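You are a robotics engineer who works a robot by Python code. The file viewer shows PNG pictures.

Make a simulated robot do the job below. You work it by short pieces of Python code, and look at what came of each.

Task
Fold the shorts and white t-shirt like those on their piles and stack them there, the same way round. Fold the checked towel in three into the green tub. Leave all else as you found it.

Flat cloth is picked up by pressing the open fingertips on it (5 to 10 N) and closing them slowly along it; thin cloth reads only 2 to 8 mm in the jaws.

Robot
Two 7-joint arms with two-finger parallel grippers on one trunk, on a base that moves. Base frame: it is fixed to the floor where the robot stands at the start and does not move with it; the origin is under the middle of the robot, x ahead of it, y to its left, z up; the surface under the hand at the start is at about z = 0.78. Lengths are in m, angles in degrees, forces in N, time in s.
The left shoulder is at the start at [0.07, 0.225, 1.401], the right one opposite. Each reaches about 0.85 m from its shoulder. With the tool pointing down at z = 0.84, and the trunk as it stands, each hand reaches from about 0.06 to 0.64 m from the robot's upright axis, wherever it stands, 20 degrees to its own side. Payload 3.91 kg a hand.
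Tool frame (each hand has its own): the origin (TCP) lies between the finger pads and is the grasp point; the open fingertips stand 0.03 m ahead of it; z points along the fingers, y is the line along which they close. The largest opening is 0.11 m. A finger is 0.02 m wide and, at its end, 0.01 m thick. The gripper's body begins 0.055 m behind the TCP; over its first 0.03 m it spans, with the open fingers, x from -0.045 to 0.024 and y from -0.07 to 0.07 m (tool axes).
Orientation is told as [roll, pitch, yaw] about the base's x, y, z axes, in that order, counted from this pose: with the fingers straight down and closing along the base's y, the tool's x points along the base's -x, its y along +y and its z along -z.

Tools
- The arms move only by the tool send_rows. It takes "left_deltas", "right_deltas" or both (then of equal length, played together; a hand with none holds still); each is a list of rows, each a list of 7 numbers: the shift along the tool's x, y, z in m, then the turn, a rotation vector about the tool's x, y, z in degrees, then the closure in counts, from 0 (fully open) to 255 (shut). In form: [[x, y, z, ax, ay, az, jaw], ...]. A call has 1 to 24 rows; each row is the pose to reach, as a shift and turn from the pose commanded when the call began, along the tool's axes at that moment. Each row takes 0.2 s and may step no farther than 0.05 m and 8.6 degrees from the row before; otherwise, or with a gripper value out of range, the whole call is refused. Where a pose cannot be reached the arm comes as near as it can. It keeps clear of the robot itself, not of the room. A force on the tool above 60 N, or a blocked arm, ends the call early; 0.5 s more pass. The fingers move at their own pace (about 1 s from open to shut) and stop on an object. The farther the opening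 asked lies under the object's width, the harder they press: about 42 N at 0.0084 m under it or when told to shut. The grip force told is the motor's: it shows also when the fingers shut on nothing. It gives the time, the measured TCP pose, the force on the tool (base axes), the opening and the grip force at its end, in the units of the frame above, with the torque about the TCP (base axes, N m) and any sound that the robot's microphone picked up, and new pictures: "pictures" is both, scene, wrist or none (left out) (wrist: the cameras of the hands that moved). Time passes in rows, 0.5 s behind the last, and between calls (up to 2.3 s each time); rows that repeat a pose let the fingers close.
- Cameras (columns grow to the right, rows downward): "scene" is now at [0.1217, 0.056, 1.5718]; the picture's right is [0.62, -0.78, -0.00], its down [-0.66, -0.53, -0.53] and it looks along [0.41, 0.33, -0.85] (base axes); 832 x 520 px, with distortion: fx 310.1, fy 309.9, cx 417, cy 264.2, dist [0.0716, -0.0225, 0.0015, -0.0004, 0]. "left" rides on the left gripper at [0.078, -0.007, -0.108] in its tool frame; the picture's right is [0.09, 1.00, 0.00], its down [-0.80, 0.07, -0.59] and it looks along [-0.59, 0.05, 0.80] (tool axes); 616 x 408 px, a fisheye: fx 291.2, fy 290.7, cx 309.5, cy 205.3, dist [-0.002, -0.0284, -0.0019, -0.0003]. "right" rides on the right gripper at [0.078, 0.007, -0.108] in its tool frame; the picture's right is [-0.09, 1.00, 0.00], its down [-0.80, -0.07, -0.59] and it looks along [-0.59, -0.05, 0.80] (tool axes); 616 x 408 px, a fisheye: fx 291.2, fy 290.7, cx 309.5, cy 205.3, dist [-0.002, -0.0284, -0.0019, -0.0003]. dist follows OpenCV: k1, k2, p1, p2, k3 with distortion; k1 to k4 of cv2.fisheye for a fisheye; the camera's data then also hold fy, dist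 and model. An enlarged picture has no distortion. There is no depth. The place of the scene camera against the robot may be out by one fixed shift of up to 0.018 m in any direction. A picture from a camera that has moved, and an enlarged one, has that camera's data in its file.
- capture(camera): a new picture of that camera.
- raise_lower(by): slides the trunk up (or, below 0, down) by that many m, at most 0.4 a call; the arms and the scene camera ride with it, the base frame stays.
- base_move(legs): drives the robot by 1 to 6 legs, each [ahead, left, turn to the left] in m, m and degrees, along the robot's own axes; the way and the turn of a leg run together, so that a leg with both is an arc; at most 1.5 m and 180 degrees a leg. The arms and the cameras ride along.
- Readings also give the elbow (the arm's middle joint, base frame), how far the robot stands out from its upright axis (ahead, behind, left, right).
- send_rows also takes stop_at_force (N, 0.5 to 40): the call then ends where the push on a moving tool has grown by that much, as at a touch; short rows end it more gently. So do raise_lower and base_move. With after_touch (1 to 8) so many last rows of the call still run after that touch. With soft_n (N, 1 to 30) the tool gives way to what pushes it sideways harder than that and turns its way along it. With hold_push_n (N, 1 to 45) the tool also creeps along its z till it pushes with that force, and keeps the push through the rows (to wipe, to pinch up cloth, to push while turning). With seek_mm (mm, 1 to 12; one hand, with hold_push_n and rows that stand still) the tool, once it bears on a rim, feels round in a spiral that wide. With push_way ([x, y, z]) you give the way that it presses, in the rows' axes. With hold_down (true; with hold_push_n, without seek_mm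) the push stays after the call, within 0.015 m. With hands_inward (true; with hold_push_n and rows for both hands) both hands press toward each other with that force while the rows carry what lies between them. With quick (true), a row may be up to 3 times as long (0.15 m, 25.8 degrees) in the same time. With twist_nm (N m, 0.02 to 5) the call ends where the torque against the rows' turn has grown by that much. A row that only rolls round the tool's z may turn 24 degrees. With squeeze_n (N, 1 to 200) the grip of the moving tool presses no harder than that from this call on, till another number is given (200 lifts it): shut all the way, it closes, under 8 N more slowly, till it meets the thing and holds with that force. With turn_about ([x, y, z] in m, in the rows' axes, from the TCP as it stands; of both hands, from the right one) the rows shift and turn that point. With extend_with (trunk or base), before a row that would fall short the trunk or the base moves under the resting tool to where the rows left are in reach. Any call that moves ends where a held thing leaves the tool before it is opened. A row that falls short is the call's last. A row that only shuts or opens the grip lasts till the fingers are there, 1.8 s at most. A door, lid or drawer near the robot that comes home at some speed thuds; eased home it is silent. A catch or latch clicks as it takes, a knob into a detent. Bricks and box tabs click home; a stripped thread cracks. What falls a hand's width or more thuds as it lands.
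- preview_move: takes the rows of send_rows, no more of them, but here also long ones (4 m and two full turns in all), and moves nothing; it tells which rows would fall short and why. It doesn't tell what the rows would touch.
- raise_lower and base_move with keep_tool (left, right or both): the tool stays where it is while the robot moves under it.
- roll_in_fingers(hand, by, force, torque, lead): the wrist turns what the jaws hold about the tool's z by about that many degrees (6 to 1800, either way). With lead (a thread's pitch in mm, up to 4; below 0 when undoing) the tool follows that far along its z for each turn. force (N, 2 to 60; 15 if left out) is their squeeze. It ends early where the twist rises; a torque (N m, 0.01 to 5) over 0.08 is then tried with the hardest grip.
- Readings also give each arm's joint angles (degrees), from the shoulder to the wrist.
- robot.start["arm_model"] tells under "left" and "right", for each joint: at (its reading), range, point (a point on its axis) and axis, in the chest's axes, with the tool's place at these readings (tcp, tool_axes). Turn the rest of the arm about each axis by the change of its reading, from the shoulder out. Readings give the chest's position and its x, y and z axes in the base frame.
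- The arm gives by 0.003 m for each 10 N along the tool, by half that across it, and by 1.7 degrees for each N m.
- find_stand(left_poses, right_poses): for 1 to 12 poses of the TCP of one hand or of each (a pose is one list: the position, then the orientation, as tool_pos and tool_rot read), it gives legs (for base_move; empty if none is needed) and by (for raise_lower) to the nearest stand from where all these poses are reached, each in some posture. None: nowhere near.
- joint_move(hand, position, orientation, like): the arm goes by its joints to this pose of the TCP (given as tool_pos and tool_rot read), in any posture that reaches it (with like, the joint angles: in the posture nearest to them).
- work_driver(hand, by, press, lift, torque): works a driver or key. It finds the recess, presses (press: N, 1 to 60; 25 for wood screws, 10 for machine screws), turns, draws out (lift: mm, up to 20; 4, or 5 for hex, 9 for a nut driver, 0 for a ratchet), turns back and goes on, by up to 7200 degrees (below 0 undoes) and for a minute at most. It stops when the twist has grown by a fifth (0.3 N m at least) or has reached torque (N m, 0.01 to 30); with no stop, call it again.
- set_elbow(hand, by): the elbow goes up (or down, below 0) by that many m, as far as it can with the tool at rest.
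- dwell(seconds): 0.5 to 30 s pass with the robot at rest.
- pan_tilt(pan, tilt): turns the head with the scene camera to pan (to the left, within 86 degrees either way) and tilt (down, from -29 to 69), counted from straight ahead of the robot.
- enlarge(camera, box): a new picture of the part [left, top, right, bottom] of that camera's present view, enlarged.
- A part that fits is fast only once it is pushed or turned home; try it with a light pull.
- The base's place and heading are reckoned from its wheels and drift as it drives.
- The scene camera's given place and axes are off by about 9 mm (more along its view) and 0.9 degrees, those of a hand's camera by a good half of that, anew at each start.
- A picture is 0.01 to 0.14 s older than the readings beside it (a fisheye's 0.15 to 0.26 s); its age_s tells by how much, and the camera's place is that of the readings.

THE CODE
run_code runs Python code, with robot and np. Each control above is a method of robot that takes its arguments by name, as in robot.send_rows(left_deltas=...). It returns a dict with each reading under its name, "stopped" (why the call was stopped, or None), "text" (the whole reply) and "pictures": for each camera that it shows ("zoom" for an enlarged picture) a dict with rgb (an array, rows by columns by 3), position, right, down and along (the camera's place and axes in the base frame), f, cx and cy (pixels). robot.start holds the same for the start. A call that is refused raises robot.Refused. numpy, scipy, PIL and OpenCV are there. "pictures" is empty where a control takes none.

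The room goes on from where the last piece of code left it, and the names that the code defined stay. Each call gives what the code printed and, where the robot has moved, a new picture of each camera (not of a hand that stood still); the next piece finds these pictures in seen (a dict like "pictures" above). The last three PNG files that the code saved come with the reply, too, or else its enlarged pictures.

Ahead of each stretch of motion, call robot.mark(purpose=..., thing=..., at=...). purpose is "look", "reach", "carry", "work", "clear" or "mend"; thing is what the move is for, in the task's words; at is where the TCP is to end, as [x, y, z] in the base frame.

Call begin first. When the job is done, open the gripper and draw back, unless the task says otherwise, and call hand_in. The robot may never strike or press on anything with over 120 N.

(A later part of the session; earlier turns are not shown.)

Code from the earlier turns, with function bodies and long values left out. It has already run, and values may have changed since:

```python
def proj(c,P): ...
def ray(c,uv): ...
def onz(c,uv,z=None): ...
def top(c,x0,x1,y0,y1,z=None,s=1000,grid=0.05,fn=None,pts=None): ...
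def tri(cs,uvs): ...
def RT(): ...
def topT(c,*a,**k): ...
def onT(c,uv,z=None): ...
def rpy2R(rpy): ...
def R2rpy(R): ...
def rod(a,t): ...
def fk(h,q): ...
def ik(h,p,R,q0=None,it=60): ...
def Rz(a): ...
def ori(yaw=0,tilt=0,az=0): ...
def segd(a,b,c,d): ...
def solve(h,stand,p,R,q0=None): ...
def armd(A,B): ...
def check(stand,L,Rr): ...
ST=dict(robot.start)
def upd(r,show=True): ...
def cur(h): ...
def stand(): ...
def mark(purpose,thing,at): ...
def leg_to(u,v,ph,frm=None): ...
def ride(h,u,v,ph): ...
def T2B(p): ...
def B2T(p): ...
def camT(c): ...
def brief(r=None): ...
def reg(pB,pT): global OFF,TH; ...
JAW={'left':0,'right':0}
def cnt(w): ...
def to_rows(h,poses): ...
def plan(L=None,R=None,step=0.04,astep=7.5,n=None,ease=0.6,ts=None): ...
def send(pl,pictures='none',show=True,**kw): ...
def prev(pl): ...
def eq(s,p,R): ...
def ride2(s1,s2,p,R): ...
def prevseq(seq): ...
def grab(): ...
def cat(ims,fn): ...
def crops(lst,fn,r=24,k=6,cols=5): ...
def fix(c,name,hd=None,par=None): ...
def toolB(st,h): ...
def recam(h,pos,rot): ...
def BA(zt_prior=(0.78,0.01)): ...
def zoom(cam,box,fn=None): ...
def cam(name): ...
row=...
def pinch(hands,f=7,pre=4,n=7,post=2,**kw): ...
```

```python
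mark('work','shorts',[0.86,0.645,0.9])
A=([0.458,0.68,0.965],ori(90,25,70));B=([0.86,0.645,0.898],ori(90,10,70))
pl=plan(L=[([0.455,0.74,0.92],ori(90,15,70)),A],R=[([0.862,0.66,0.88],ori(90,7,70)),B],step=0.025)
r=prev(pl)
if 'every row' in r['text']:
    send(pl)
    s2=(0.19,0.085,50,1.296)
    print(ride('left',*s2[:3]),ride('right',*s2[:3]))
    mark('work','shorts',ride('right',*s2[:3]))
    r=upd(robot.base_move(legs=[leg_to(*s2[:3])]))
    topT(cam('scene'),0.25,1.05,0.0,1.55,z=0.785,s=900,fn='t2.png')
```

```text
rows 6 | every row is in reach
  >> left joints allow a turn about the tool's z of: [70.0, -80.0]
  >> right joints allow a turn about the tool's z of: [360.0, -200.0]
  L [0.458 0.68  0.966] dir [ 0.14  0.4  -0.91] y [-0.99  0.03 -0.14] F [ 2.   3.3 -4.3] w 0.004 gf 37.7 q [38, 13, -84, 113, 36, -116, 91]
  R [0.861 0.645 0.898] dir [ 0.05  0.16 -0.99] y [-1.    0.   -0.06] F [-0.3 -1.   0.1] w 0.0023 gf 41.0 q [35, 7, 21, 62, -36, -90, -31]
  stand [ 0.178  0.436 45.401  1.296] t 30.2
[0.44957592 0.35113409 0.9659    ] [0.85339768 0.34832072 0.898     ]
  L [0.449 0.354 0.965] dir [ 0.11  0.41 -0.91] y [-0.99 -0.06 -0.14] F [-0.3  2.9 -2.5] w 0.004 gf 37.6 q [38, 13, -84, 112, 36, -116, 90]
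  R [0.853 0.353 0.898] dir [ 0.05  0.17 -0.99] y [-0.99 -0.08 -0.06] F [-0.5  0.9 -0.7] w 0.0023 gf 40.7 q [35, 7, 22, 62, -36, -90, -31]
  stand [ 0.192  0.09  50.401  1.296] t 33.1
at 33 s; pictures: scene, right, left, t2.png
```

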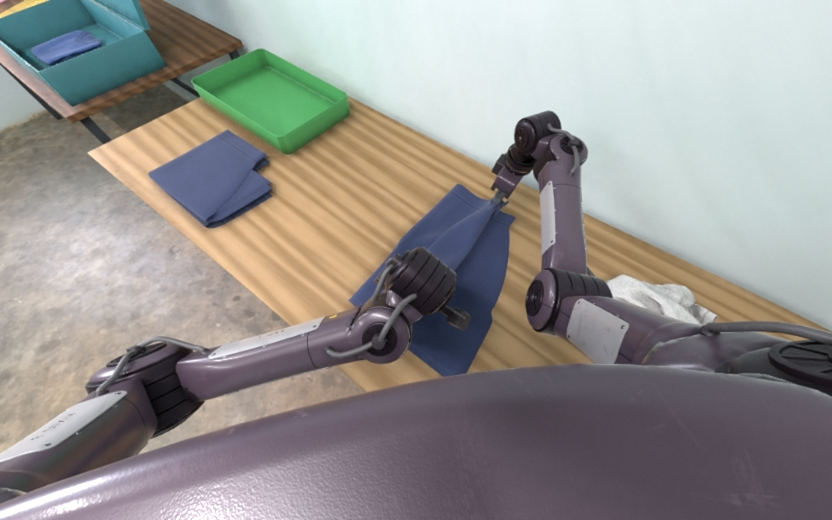

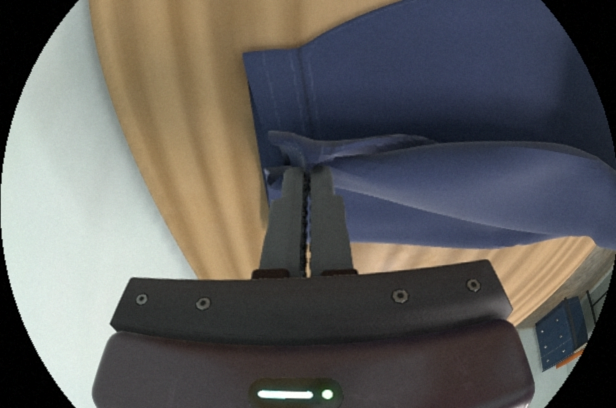

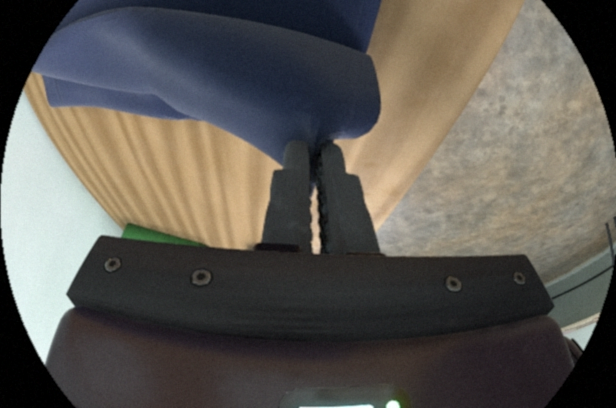

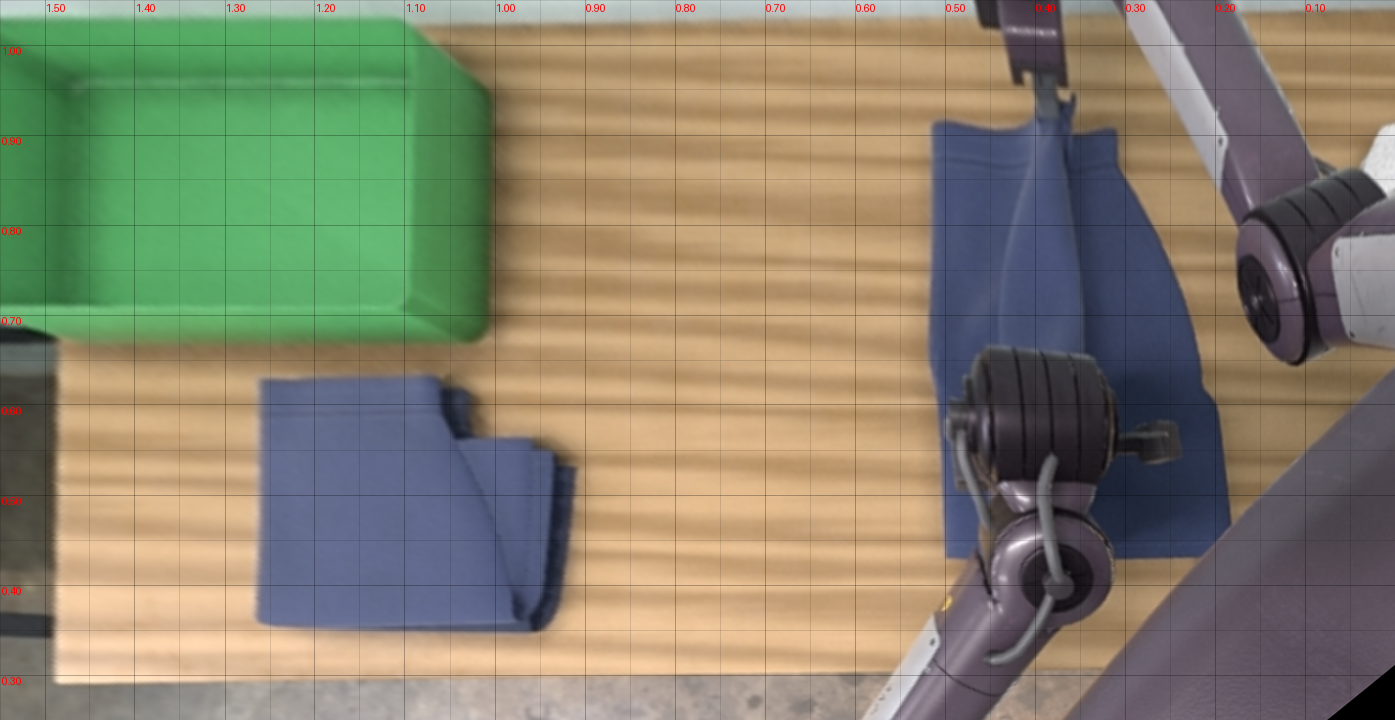

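```python
zl=zoom('left',[0,0,616,408],'z1.png');zr=zoom('right',[100,0,520,260])
a=topT(zl,0.3,0.7,0.1,0.6,z=0.786,s=1400,pts=[cur('left')[0]]);b=topT(zr,0.6,1.0,0.15,0.6,z=0.79,s=1400,pts=[cur('right')[0]])
cat([a,b],'t1.png')
def tipat(p,R): return np.array(p,float)-0.03*R[:,2]
for tl,tr in ((25,30),(30,40),(35,45),(40,45)):
    oL=ori(90,tl,88);oR=ori(90,tr,90)
    pl=plan(L=[(tipat([0.455,0.29,0.885],ori(90,tl,80)),ori(90,tl,80)),(tipat([0.456,0.235,0.812],oL),oL)],R=[(tipat([0.862,0.35,0.845],ori(90,tr*.7,85)),ori(90,tr*.7,85)),(tipat([0.868,0.342,0.815],oR),oR)],step=0.025,astep=5)
    print(tl,tr);prev(pl)
```

```text
25 30
rows 8 | every row is in reach
30 40
rows 8 | left hand would fall short: row 6 (row 6: the arm would meet the other arm; short by 0.025 m and 1.0 degrees; another posture of the arm reaches the last pose; with extend_with the robot looks for a place from which the rows are in reach)
35 45
rows 9 | every row is in reach
40 45
rows 9 | left hand would fall short: row 4, 5, 9 (row 4: joint 6 at its end (1 is at the shoulder); short by 0.005 m and 1.0 degrees; no clear posture reaches the last pose from here; it does with the base -0.071 m ahead and -0.071 to the left; it does with the tool turned by [4.0, -11.0, -10.0] degrees about the base axes; with extend_with the robot looks for a place from which the rows are in reach)
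at 33 s; pictures: scene, z1.png, t1.png
```

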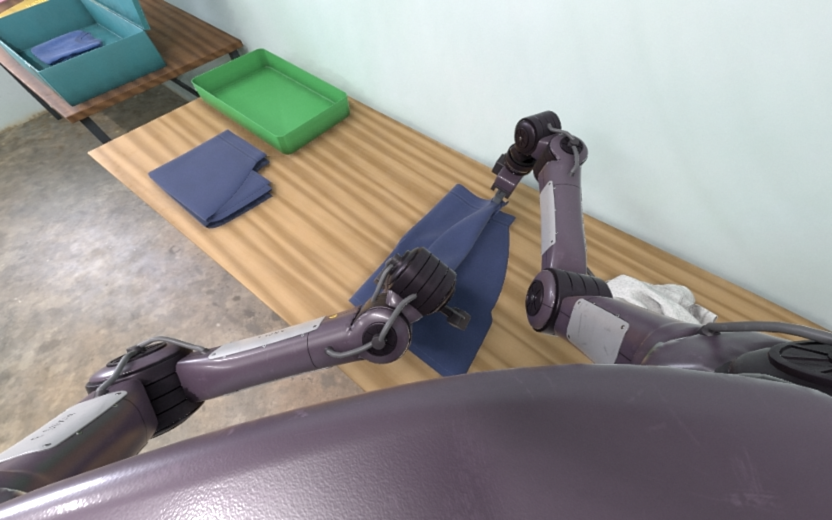

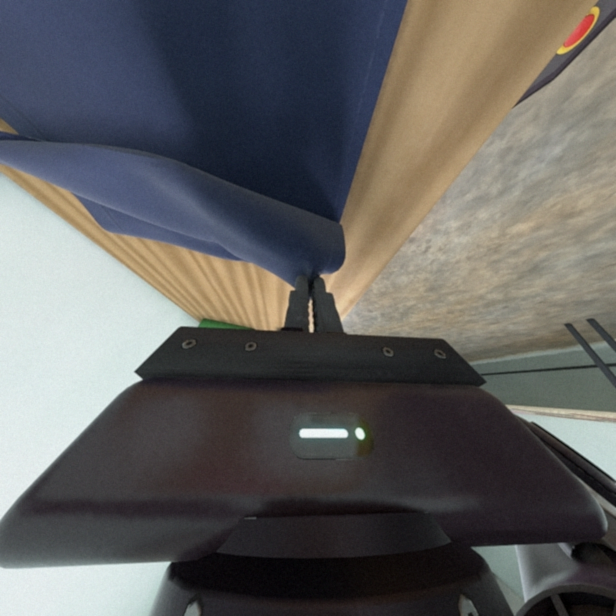

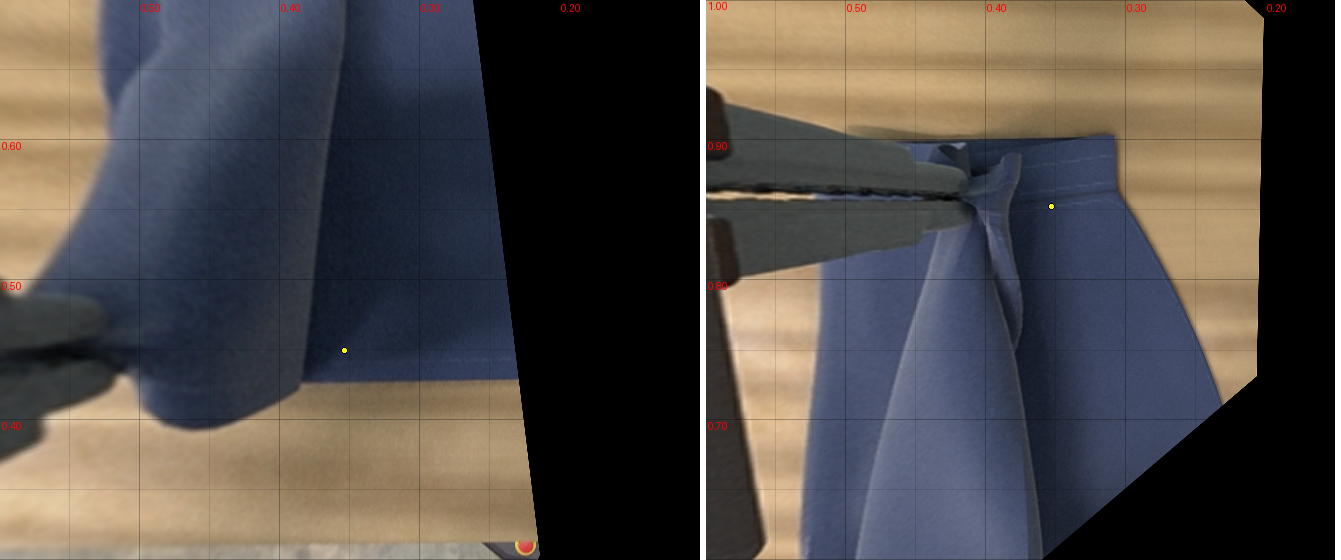

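```python
tl,tr=35,45
oL=ori(90,tl,88);oR=ori(90,tr,90)
pl=plan(L=[(tipat([0.455,0.29,0.89],ori(90,tl,80)),ori(90,tl,80)),(tipat([0.456,0.24,0.83],oL),oL)],R=[(tipat([0.862,0.35,0.848],ori(90,tr*.7,85)),ori(90,tr*.7,85)),(tipat([0.868,0.338,0.822],oR),oR)],step=0.025,astep=5)
r=prev(pl)
if 'every row' in r['text']:
    mark('work','shorts',pl['left'][-1][0])
    send(pl)
    zoom('scene',[320,140,600,400],'z1.png')
    topT(cam('scene'),0.3,1.0,0.0,0.7,z=0.79,s=1000,fn='t2.png')
```

```text
rows 8 | every row is in reach
  >> left joints allow a turn about the tool's z of: [60.0, -70.0]
  >> right joints allow a turn about the tool's z of: [10.0, -260.0]
  L [0.456 0.223 0.855] dir [ 0.02  0.57 -0.82] y [-1.    0.01 -0.03] F [ 1.2  3.7 -2.1] w 0.004 gf 37.1 q [30, -6, -99, 86, 10, -112, 122]
  R [0.868 0.316 0.844] dir [-0.    0.71 -0.71] y [-1. -0.  0.] F [-2.4 -0.4 -0.6] w 0.0023 gf 40.9 q [34, 3, 63, 53, -55, -70, -44]
  stand [ 0.192  0.09  50.401  1.296] t 35.4
at 36 s; pictures: scene, right, left, z1.png, t2.png
```

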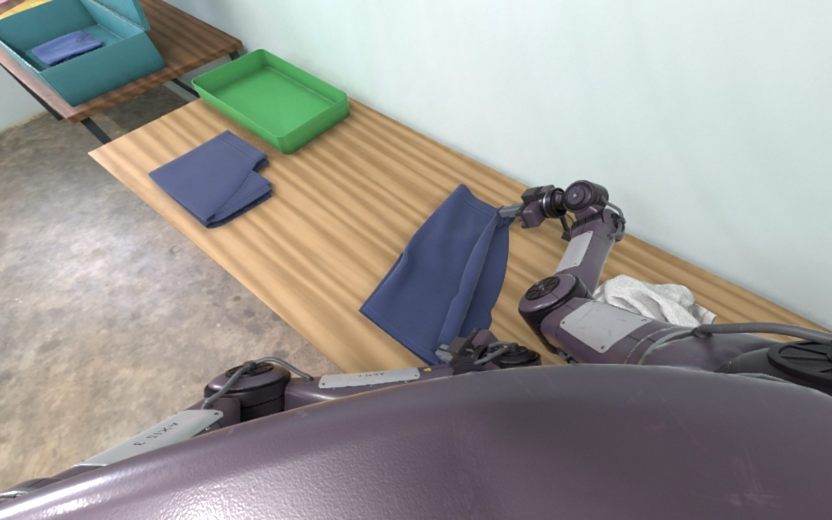

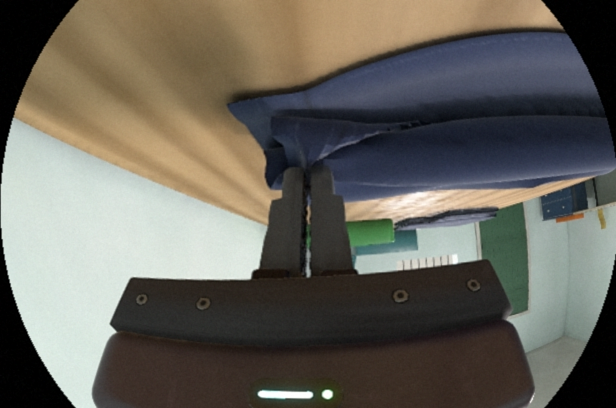

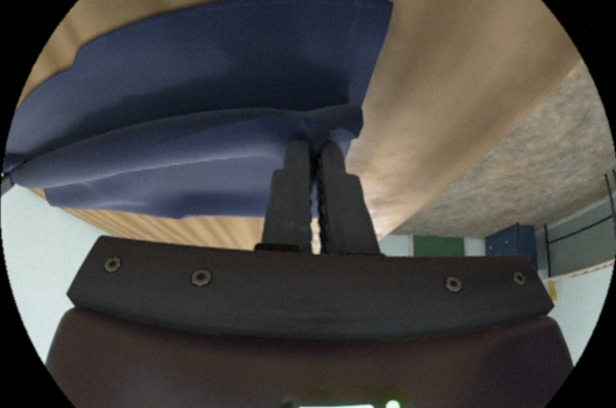

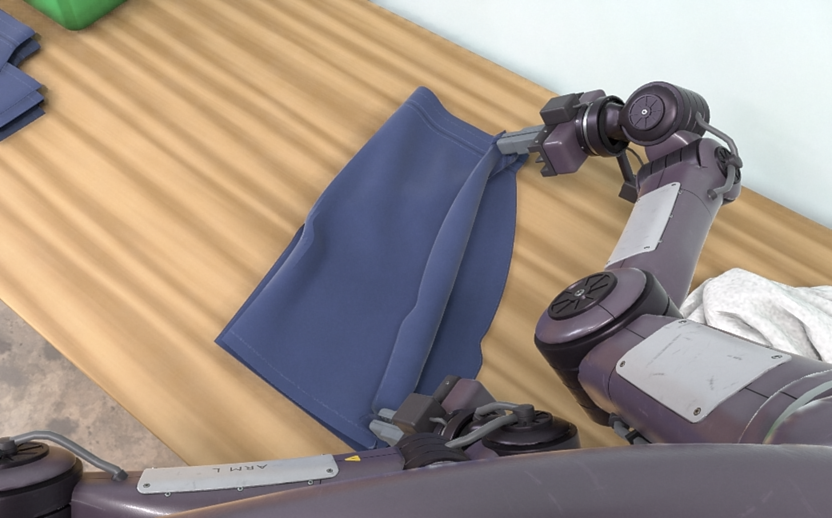

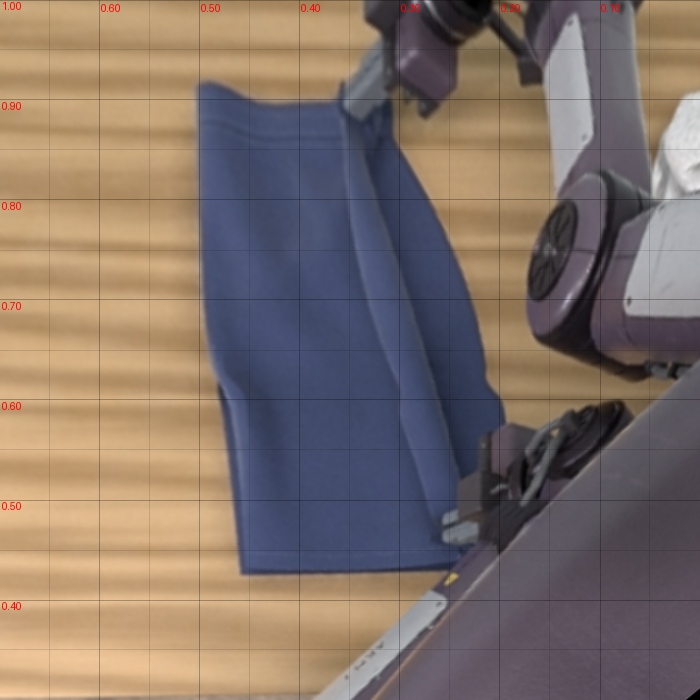

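```python
def jaw(hands,w,n=1,**kw):
    r=upd(robot.send_rows(**{h+'_deltas':[row(cnt(w))]*n for h in hands},**kw),False)
    for h in hands:JAW[h]=cnt(w)
    return r
pl=plan(L=[([0.456,0.205,0.885],ori(90,30,88),cnt(0.05)),([0.46,0.25,0.93],ori(85,25,70)),([0.46,0.40,0.92],ori(70,15,60))],
        R=[([0.868,0.285,0.88],ori(90,42,90),cnt(0.05)),([0.85,0.24,0.92],ori(90,30,80)),([0.78,0.15,0.92],ori(90,12,60))],step=0.035)
r=prev(pl)
if 'every row' in r['text']:
    mark('clear','shorts',[0.46,0.40,0.92])
    jaw(['left','right'],0.04)
    pl=plan(L=[([0.456,0.205,0.885],ori(90,30,88),cnt(0.05)),([0.46,0.25,0.93],ori(85,25,70)),([0.46,0.40,0.92],ori(70,15,60))],
        R=[([0.868,0.285,0.88],ori(90,42,90),cnt(0.05)),([0.85,0.24,0.92],ori(90,30,80)),([0.78,0.15,0.92],ori(90,12,60))],step=0.035)
    send(pl)
    zoom('scene',[320,140,600,400],'z1.png')
    topT(cam('scene'),0.3,1.0,0.0,0.7,z=0.79,s=1000,fn='t2.png')
```

```text
rows 8 | left hand would fall short: row 2 (row 2: the arm would meet the other arm; short by 0.012 m and 2.0 degrees; another posture of the arm reaches the last pose; with extend_with the robot looks for a place from which the rows are in reach)
at 36 s; pictures: scene
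```

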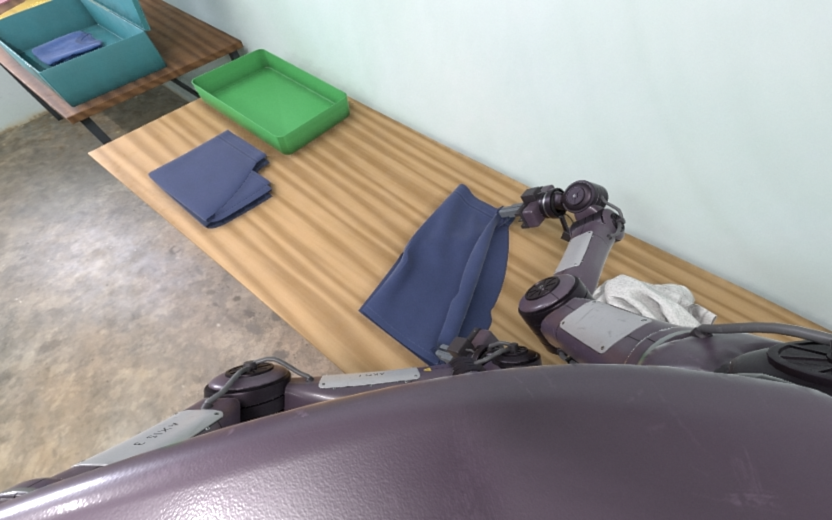

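```python
def wd(): return plan(L=[([0.456,0.222,0.89],ori(90,27,88),cnt(0.05)),([0.46,0.27,0.93],ori(85,22,70)),([0.46,0.40,0.92],ori(70,15,60))],
        R=[([0.868,0.285,0.88],ori(90,42,90),cnt(0.05)),([0.85,0.24,0.92],ori(90,30,80)),([0.78,0.15,0.92],ori(90,12,60))],step=0.035)
r=prev(wd())
if 'every row' in r['text']:
    mark('clear','shorts',[0.46,0.40,0.92])
    jaw(['left','right'],0.04)
    send(wd())
    zoom('scene',[320,140,600,400],'z1.png')
    topT(cam('scene'),0.3,1.0,0.0,0.7,z=0.79,s=1000,fn='t2.png')
```

```text
rows 8 | left hand would fall short: row 2, 3 (row 2: the arm would meet the other arm; short by 0.008 m and 2.0 degrees; another posture of the arm reaches the last pose; with extend_with the robot looks for a place from which the rows are in reach)
at 36 s; pictures: scene
```

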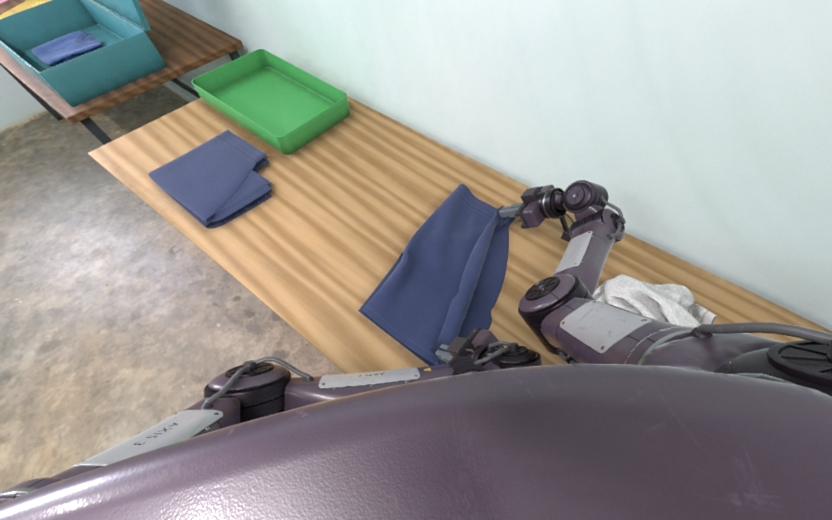

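```python
def wd(): return plan(L=[([0.45,0.238,0.888],ori(90,30,85),cnt(0.05)),([0.45,0.29,0.925],ori(85,24,70)),([0.46,0.42,0.92],ori(70,15,60))],
        R=[([0.87,0.298,0.875],ori(90,43,90),cnt(0.05)),([0.865,0.27,0.91],ori(90,35,85)),([0.80,0.17,0.92],ori(90,15,60))],step=0.035)
r=prev(wd())
if 'every row' in r['text']:
    mark('clear','shorts',[0.46,0.42,0.92])
    jaw(['left','right'],0.04)
    send(wd())
    zoom('scene',[320,140,600,400],'z1.png')
    topT(cam('scene'),0.3,1.0,0.0,0.7,z=0.79,s=1000,fn='t2.png')
```

```text
rows 7 | every row is in reach
  >> left joints allow a turn about the tool's z of: [40.0, -150.0]
  >> right joints allow a turn about the tool's z of: [120.0, -230.0]
  L [0.461 0.421 0.92 ] dir [ 0.12  0.22 -0.97] y [-0.94  0.35 -0.04] F [-0.9  0.5 -1.1] w 0.05 gf 0.0 q [11, 7, -45, 107, 4, -101, 60]
  R [0.799 0.169 0.92 ] dir [ 0.13  0.22 -0.97] y [-0.99  0.02 -0.13] F [ 2.  -0.1  0.2] w 0.0503 gf 0.0 q [12, 74, -22, 101, -67, -18, 60]
  stand [ 0.192  0.09  50.501  1.296] t 40.8
at 41 s; pictures: scene, right, left, z1.png, t2.png
```

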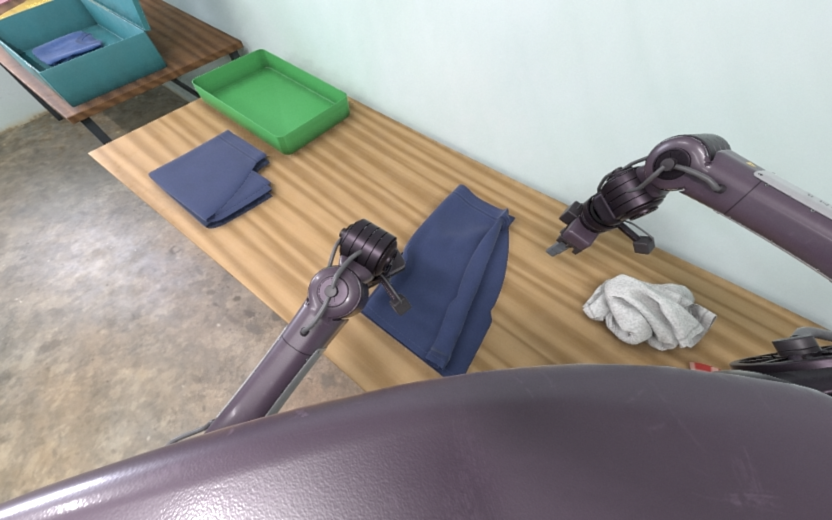

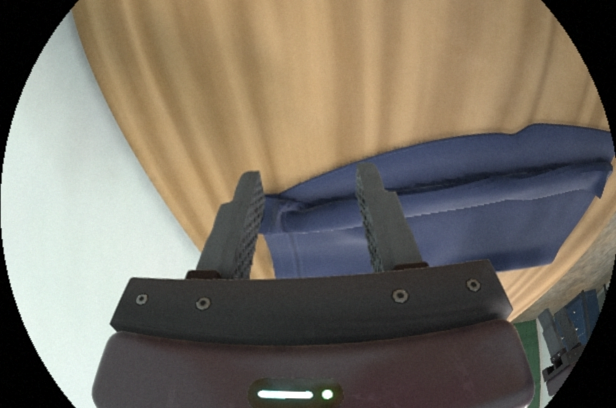

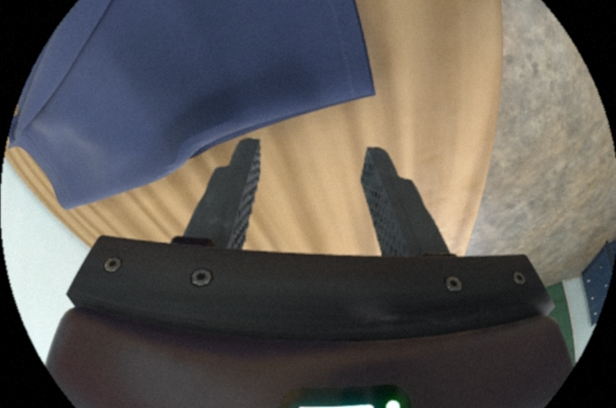

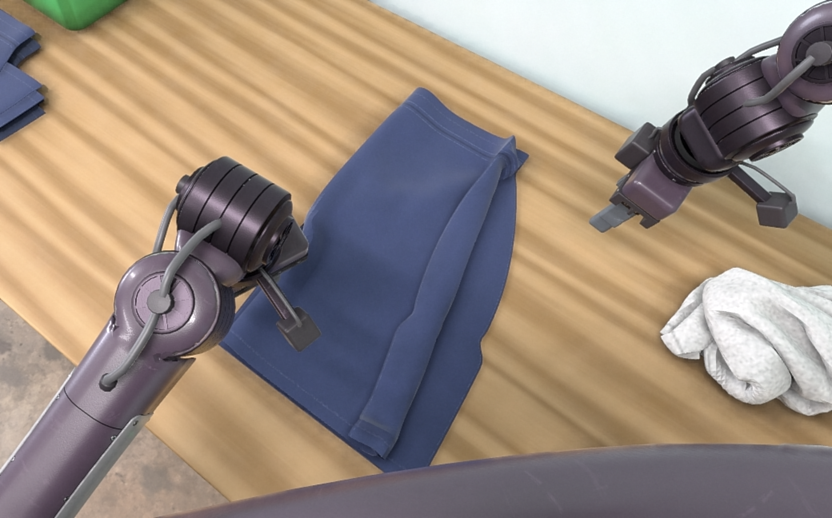

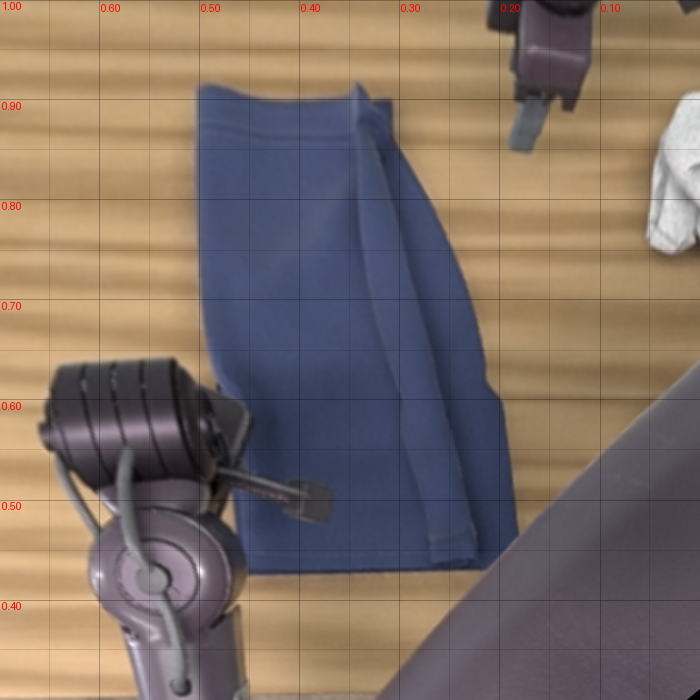

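```python
zr=zoom('right',[250,100,616,300],'z1.png');zl=zoom('left',[0,0,330,120],'z2.png');zs=zoom('scene',[410,195,530,380],'z3.png')
print(B2T(ST['right_elbow']),B2T(ST['left_elbow']))
```

```text
[ 0.65162601 -0.15474633  1.213     ] [0.08867844 0.35610788 1.005     ]
at 41 s; pictures: z1.png, z2.png, z3.png
```

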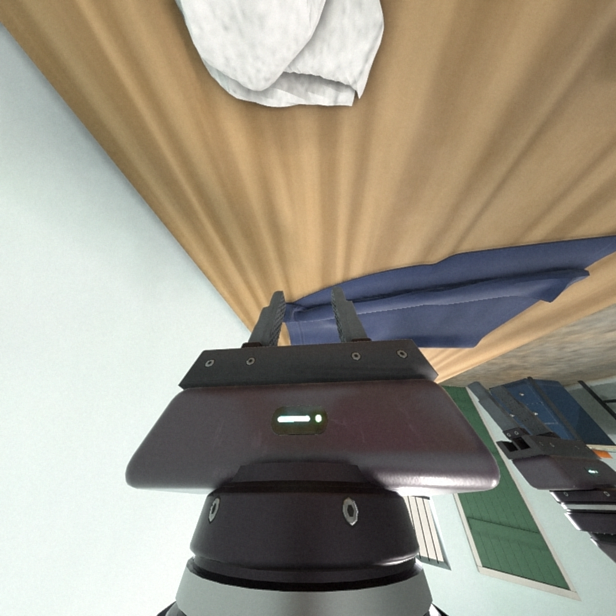

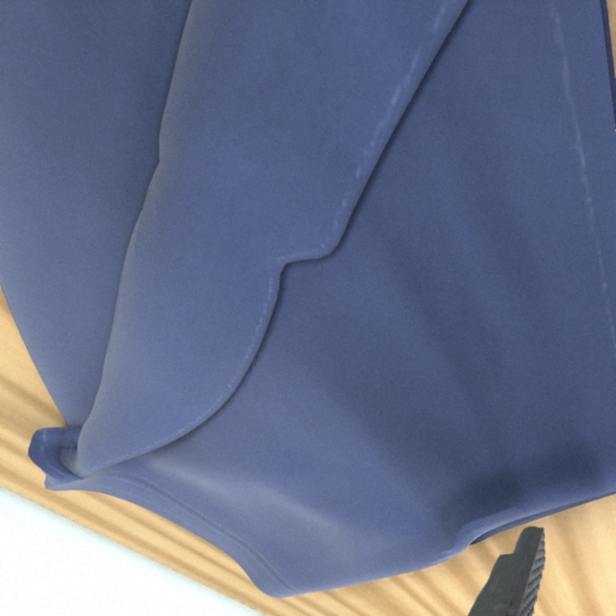

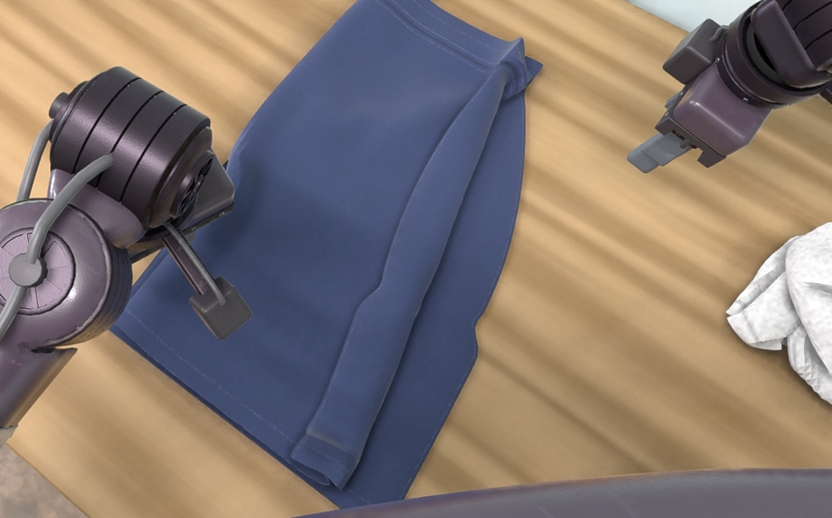

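```python
print(B2T(tri([zl,zs],[(285,265),(380,283)])[0]),B2T(tri([zl,zs],[(332,252),(356,310)])[0]))
jw=cnt(0.08)
def app(): return plan(L=[([0.51,0.36,0.87],ori(90),jw),([0.515,0.325,0.8195],ori(90),jw)],R=[([0.77,0.34,0.885],ori(90),jw),([0.765,0.37,0.8215],ori(90),jw)],step=0.035)
def full(): return plan(L=[([0.51,0.36,0.87],ori(90),jw),([0.515,0.325,0.8195],ori(90),jw),([0.51,0.185,0.8195],),([0.51,0.17,0.87],)],R=[([0.77,0.34,0.885],ori(90),jw),([0.765,0.37,0.8215],ori(90),jw),([0.77,0.24,0.8215],),([0.77,0.21,0.87],)],step=0.035)
r=prev(full())
```

```text
[0.60146948 0.29610174 0.78632245] [0.56930765 0.29894264 0.78833006]
rows 15 | left hand would fall short: row 7, 8, 9, 10, 11, 12, 13, 14, 15 (row 7: the arm would meet the robot's body; short by 0.03 m and 2.0 degrees; the last pose is in reach with the trunk moved by -0.6 m; with extend_with the robot looks for a place from which the rows are in reach)
at 41 s; pictures: scene
```

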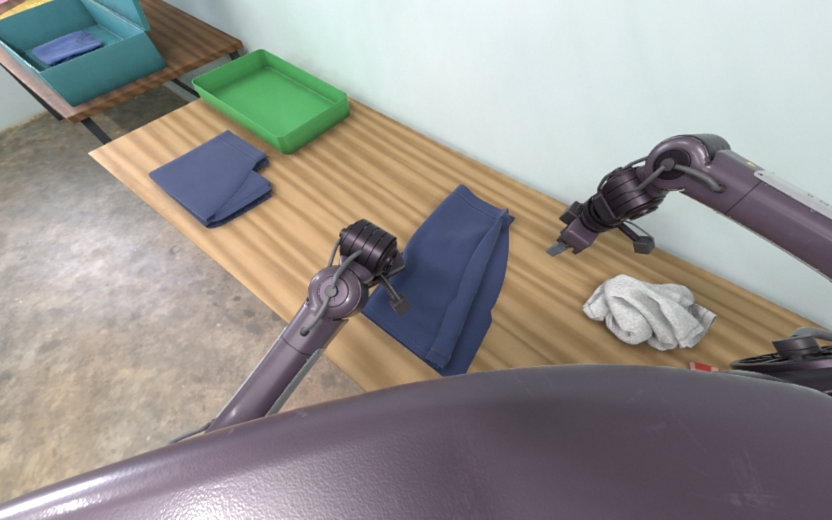

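```python
jw=cnt(0.10)
LA=[([0.43,0.50,0.91],ori(90,10,50)),([0.41,0.55,0.90],ori(110,8,50))]
RA=[([0.68,0.33,0.875],ori(90),jw),([0.64,0.355,0.8175],ori(90),jw)]
RB=[([0.64,0.205,0.8175],),([0.64,0.17,0.87],)]
r=prev(plan(L=LA+[(None,),(None,)],R=RA+RB,step=0.035))
if 'every row' in r['text']:
    mark('mend','shorts',[0.64,0.355,0.8175])
    send(plan(L=LA,R=RA,step=0.035))
    zoom('right',[150,50,470,260],'z1.png')
```

```text
rows 18 | every row is in reach
  >> left joints allow a turn about the tool's z of: [60.0, -150.0]
  >> right joints allow a turn about the tool's z of: [90.0, -290.0]
  L [0.409 0.55  0.9  ] dir [ 0.09  0.11 -0.99] y [-0.93 -0.34 -0.13] F [ 0.5 -0.7 -1.7] w 0.05 gf 0.1 q [8, 3, -20, 100, 16, -100, 64]
  R [0.64  0.356 0.818] dir [-0.  0. -1.] y [-1.  0.  0.] F [ 1.1 -1.8  1.4] w 0.1001 gf 0.0 q [59, 34, -82, 76, -73, -22, 88]
  stand [ 0.192  0.09  50.401  1.296] t 43.1
at 43 s; pictures: scene, right, left, z1.png
```

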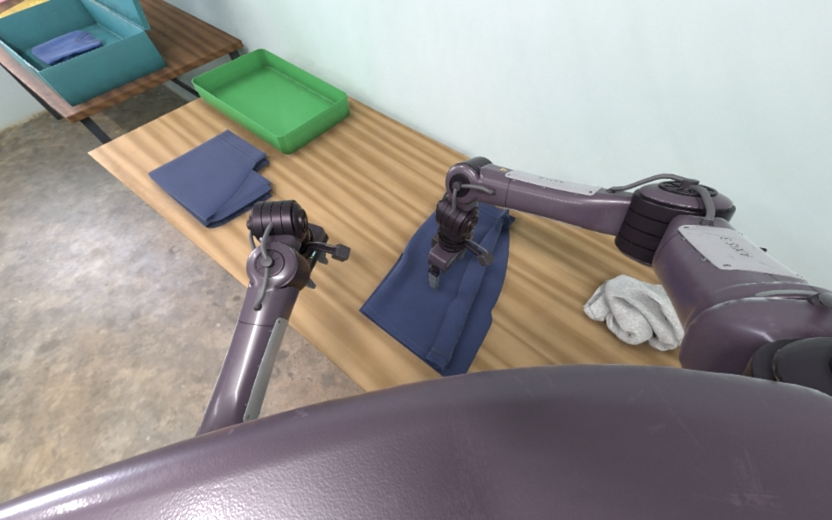

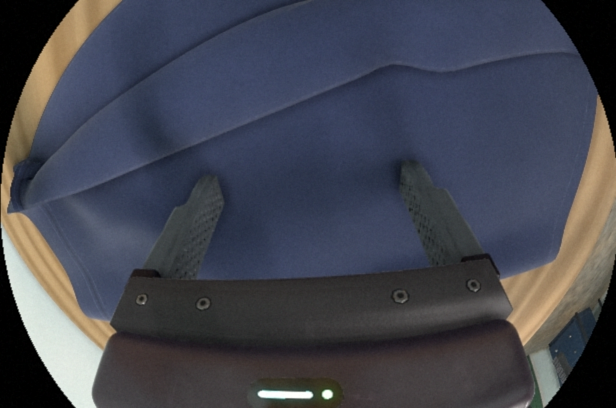

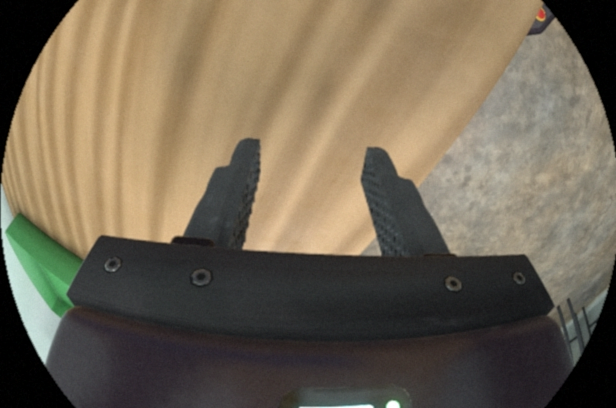

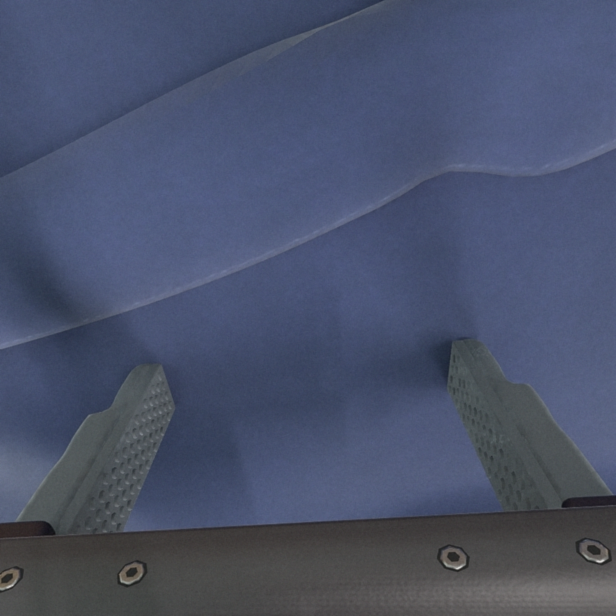

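```python
mark('mend','shorts',[0.64,0.262,0.8175])
r=send(plan(R=[([0.64,0.262,0.8175],)],step=0.015,ease=0.3))
zoom('scene',[390,170,560,380],'z3.png');
```

```text
>> right joints allow a turn about the tool's z of: [90.0, -280.0]
  L [0.41 0.55 0.9 ] dir [ 0.09  0.11 -0.99] y [-0.93 -0.34 -0.13] F [ 0.4 -0.7 -2.2] w 0.05 gf 0.0 q [8, 3, -20, 100, 16, -99, 64]
  R [0.64  0.262 0.817] dir [-0.  0. -1.] y [-1.  0.  0.] F [0.1 0.4 1.2] w 0.1001 gf 0.1 q [53, 50, -82, 94, -70, -24, 89]
  stand [ 0.192  0.09  50.401  1.296] t 45.1
at 45 s; pictures: scene, right, z3.png
```

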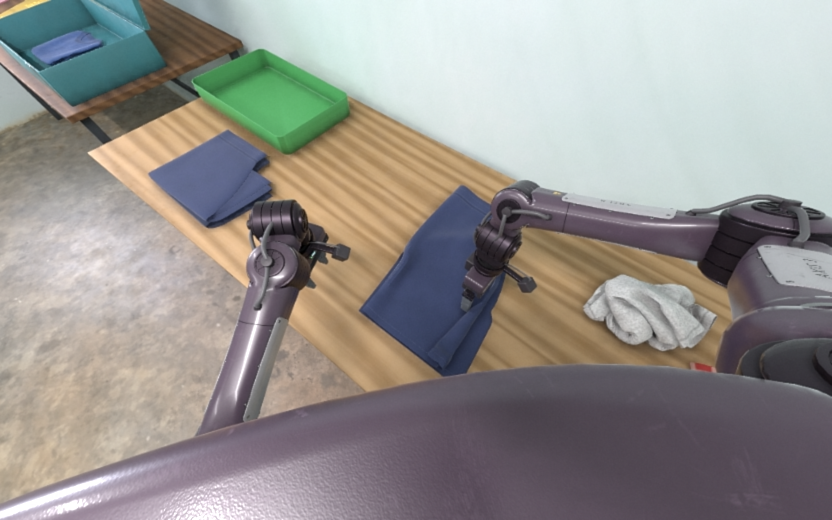

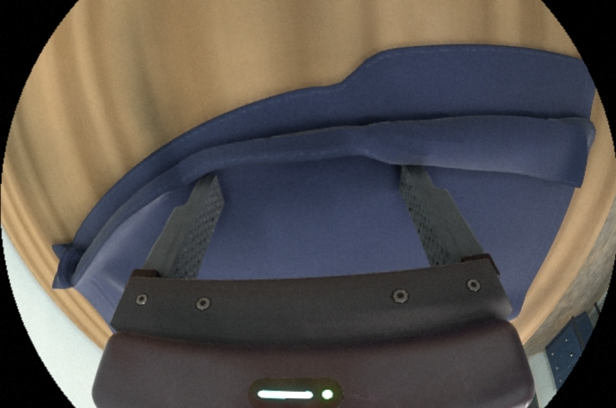

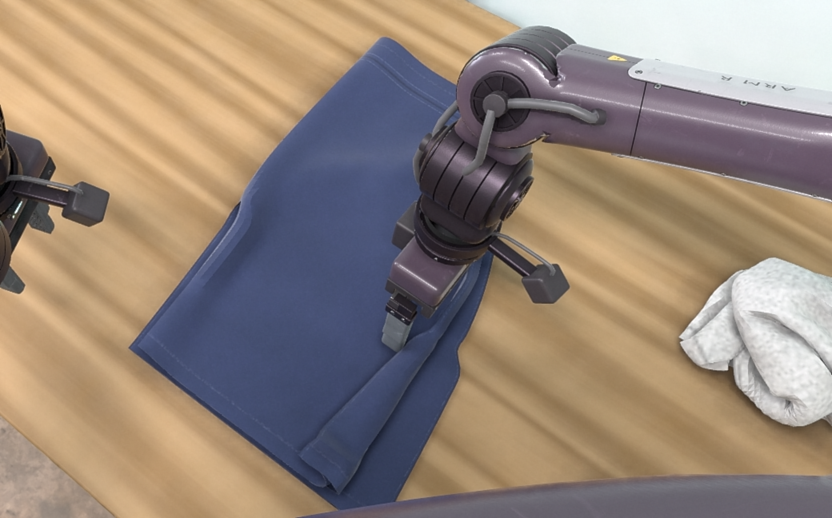

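```python
mark('mend','shorts',[0.585,0.215,0.819])
r=send(plan(R=[([0.625,0.232,0.818],),([0.585,0.215,0.819],)],step=0.015,ease=0.3))
zoom('scene',[390,170,560,380],'z3.png');
```

```text
>> right joints allow a turn about the tool's z of: [80.0, -280.0]
  L [0.41  0.549 0.9  ] dir [ 0.09  0.11 -0.99] y [-0.93 -0.34 -0.13] F [ 0.4 -0.6 -1.8] w 0.05 gf 0.0 q [8, 3, -20, 100, 16, -100, 64]
  R [0.586 0.215 0.818] dir [-0.  0. -1.] y [-1.  0.  0.] F [-0.1 -1.6  1.2] w 0.1001 gf 0.0 q [50, 56, -84, 108, -68, -29, 96]
  stand [ 0.192  0.09  50.401  1.295] t 47.4
at 47 s; pictures: scene, right, z3.png
```

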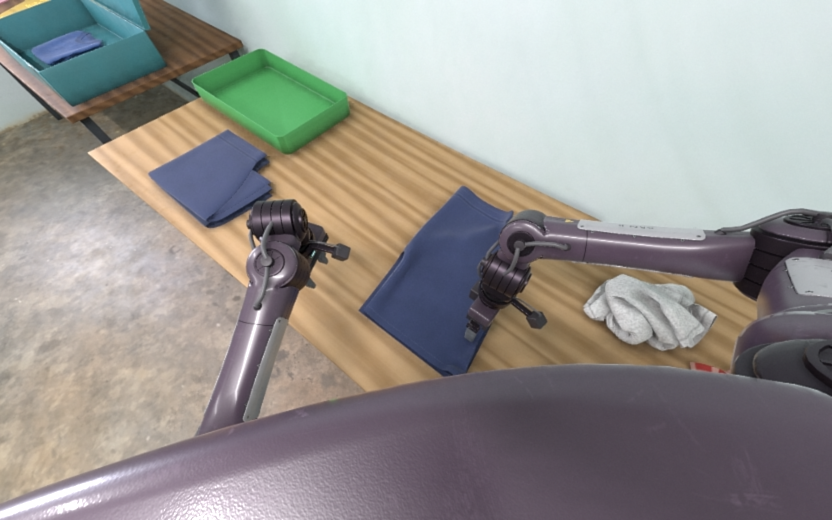

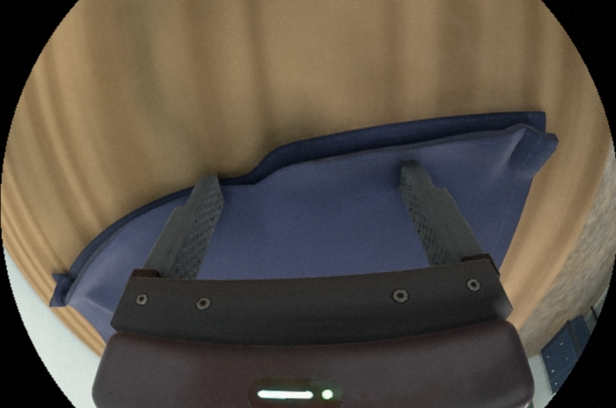

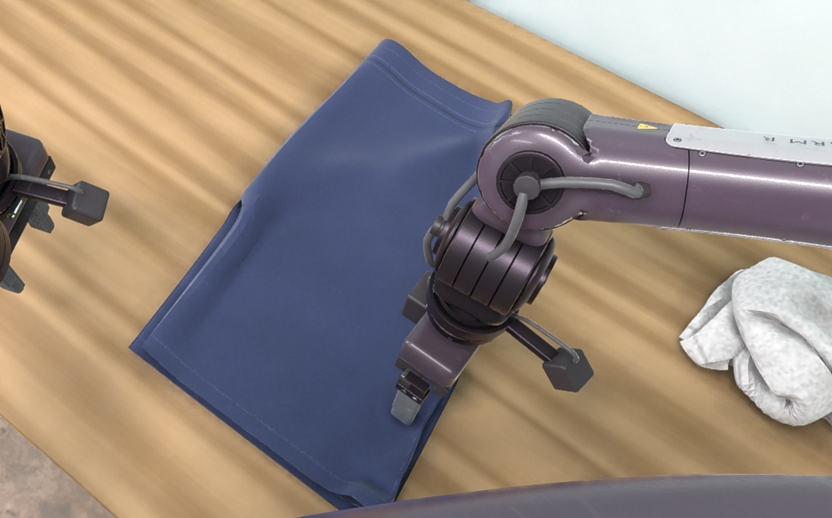

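```python
def rel(f,l,z,R=None,s=None):
    s=s or stand();Q=Rz(s[2]);p=Q@np.array([f,l,0])+[s[0],s[1],z]
    return (p,Q@R) if R is not None else p
jw=cnt(0.046)
pl=plan(L=[rel(0.45,0.14,0.905,ori(45,10,0))+(jw,),rel(0.46,0.19,0.91,ori(0,12,0))+(jw,)],R=[([0.59,0.205,0.865],ori(88,3,50),JAW['right']),rel(0.46,-0.19,0.91,ori(0,12,0))+(jw,)])
r=prev(pl)
if 'every row' in r['text']:
    mark('clear','shorts',pl['right'][-1][0])
    send(pl)
    mark('reach','shorts',ride('right',0.11,0.35,0))
    upd(robot.base_move(legs=[leg_to(0.11,0.35,0)]))
    topT(cam('scene'),0.25,1.05,-0.3,1.3,z=0.785,s=900,fn='t2.png')
```

```text
rows 10 | every row is in reach
  >> left joints allow a turn about the tool's z of: [0.0, -210.0]
  >> right joints allow a turn about the tool's z of: [30.0, -330.0]
  L [0.338 0.565 0.91 ] dir [ 0.13  0.16 -0.98] y [-0.77  0.63 -0.  ] F [-0.6  1.2 -2. ] w 0.0469 gf 0.1 q [-2, -4, 2, 112, -26, -98, 24]
  R [0.631 0.323 0.91 ] dir [ 0.13  0.16 -0.98] y [-0.77  0.64 -0.  ] F [ 0.8 -0.3  0. ] w 0.0465 gf 0.0 q [64, 49, -82, 106, -75, -29, 141]
  stand [ 0.192  0.09  50.401  1.296] t 50.9
  L [0.572 0.529 0.911] dir [ 0.21 -0.   -0.98] y [0.01 1.   0.  ] F [ 0.9  0.3 -2.9] w 0.0469 gf 0.1 q [-2, -4, 2, 112, -26, -98, 24]
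  R [0.566 0.15  0.91 ] dir [ 0.21 -0.   -0.98] y [0.01 1.   0.  ] F [-0.1 -0.4  0.1] w 0.0465 gf 0.1 q [64, 49, -82, 106, -75, -29, 141]
  stand [ 0.112  0.347 -1.099  1.296] t 53.7
at 54 s; pictures: scene, right, left, t2.png
```

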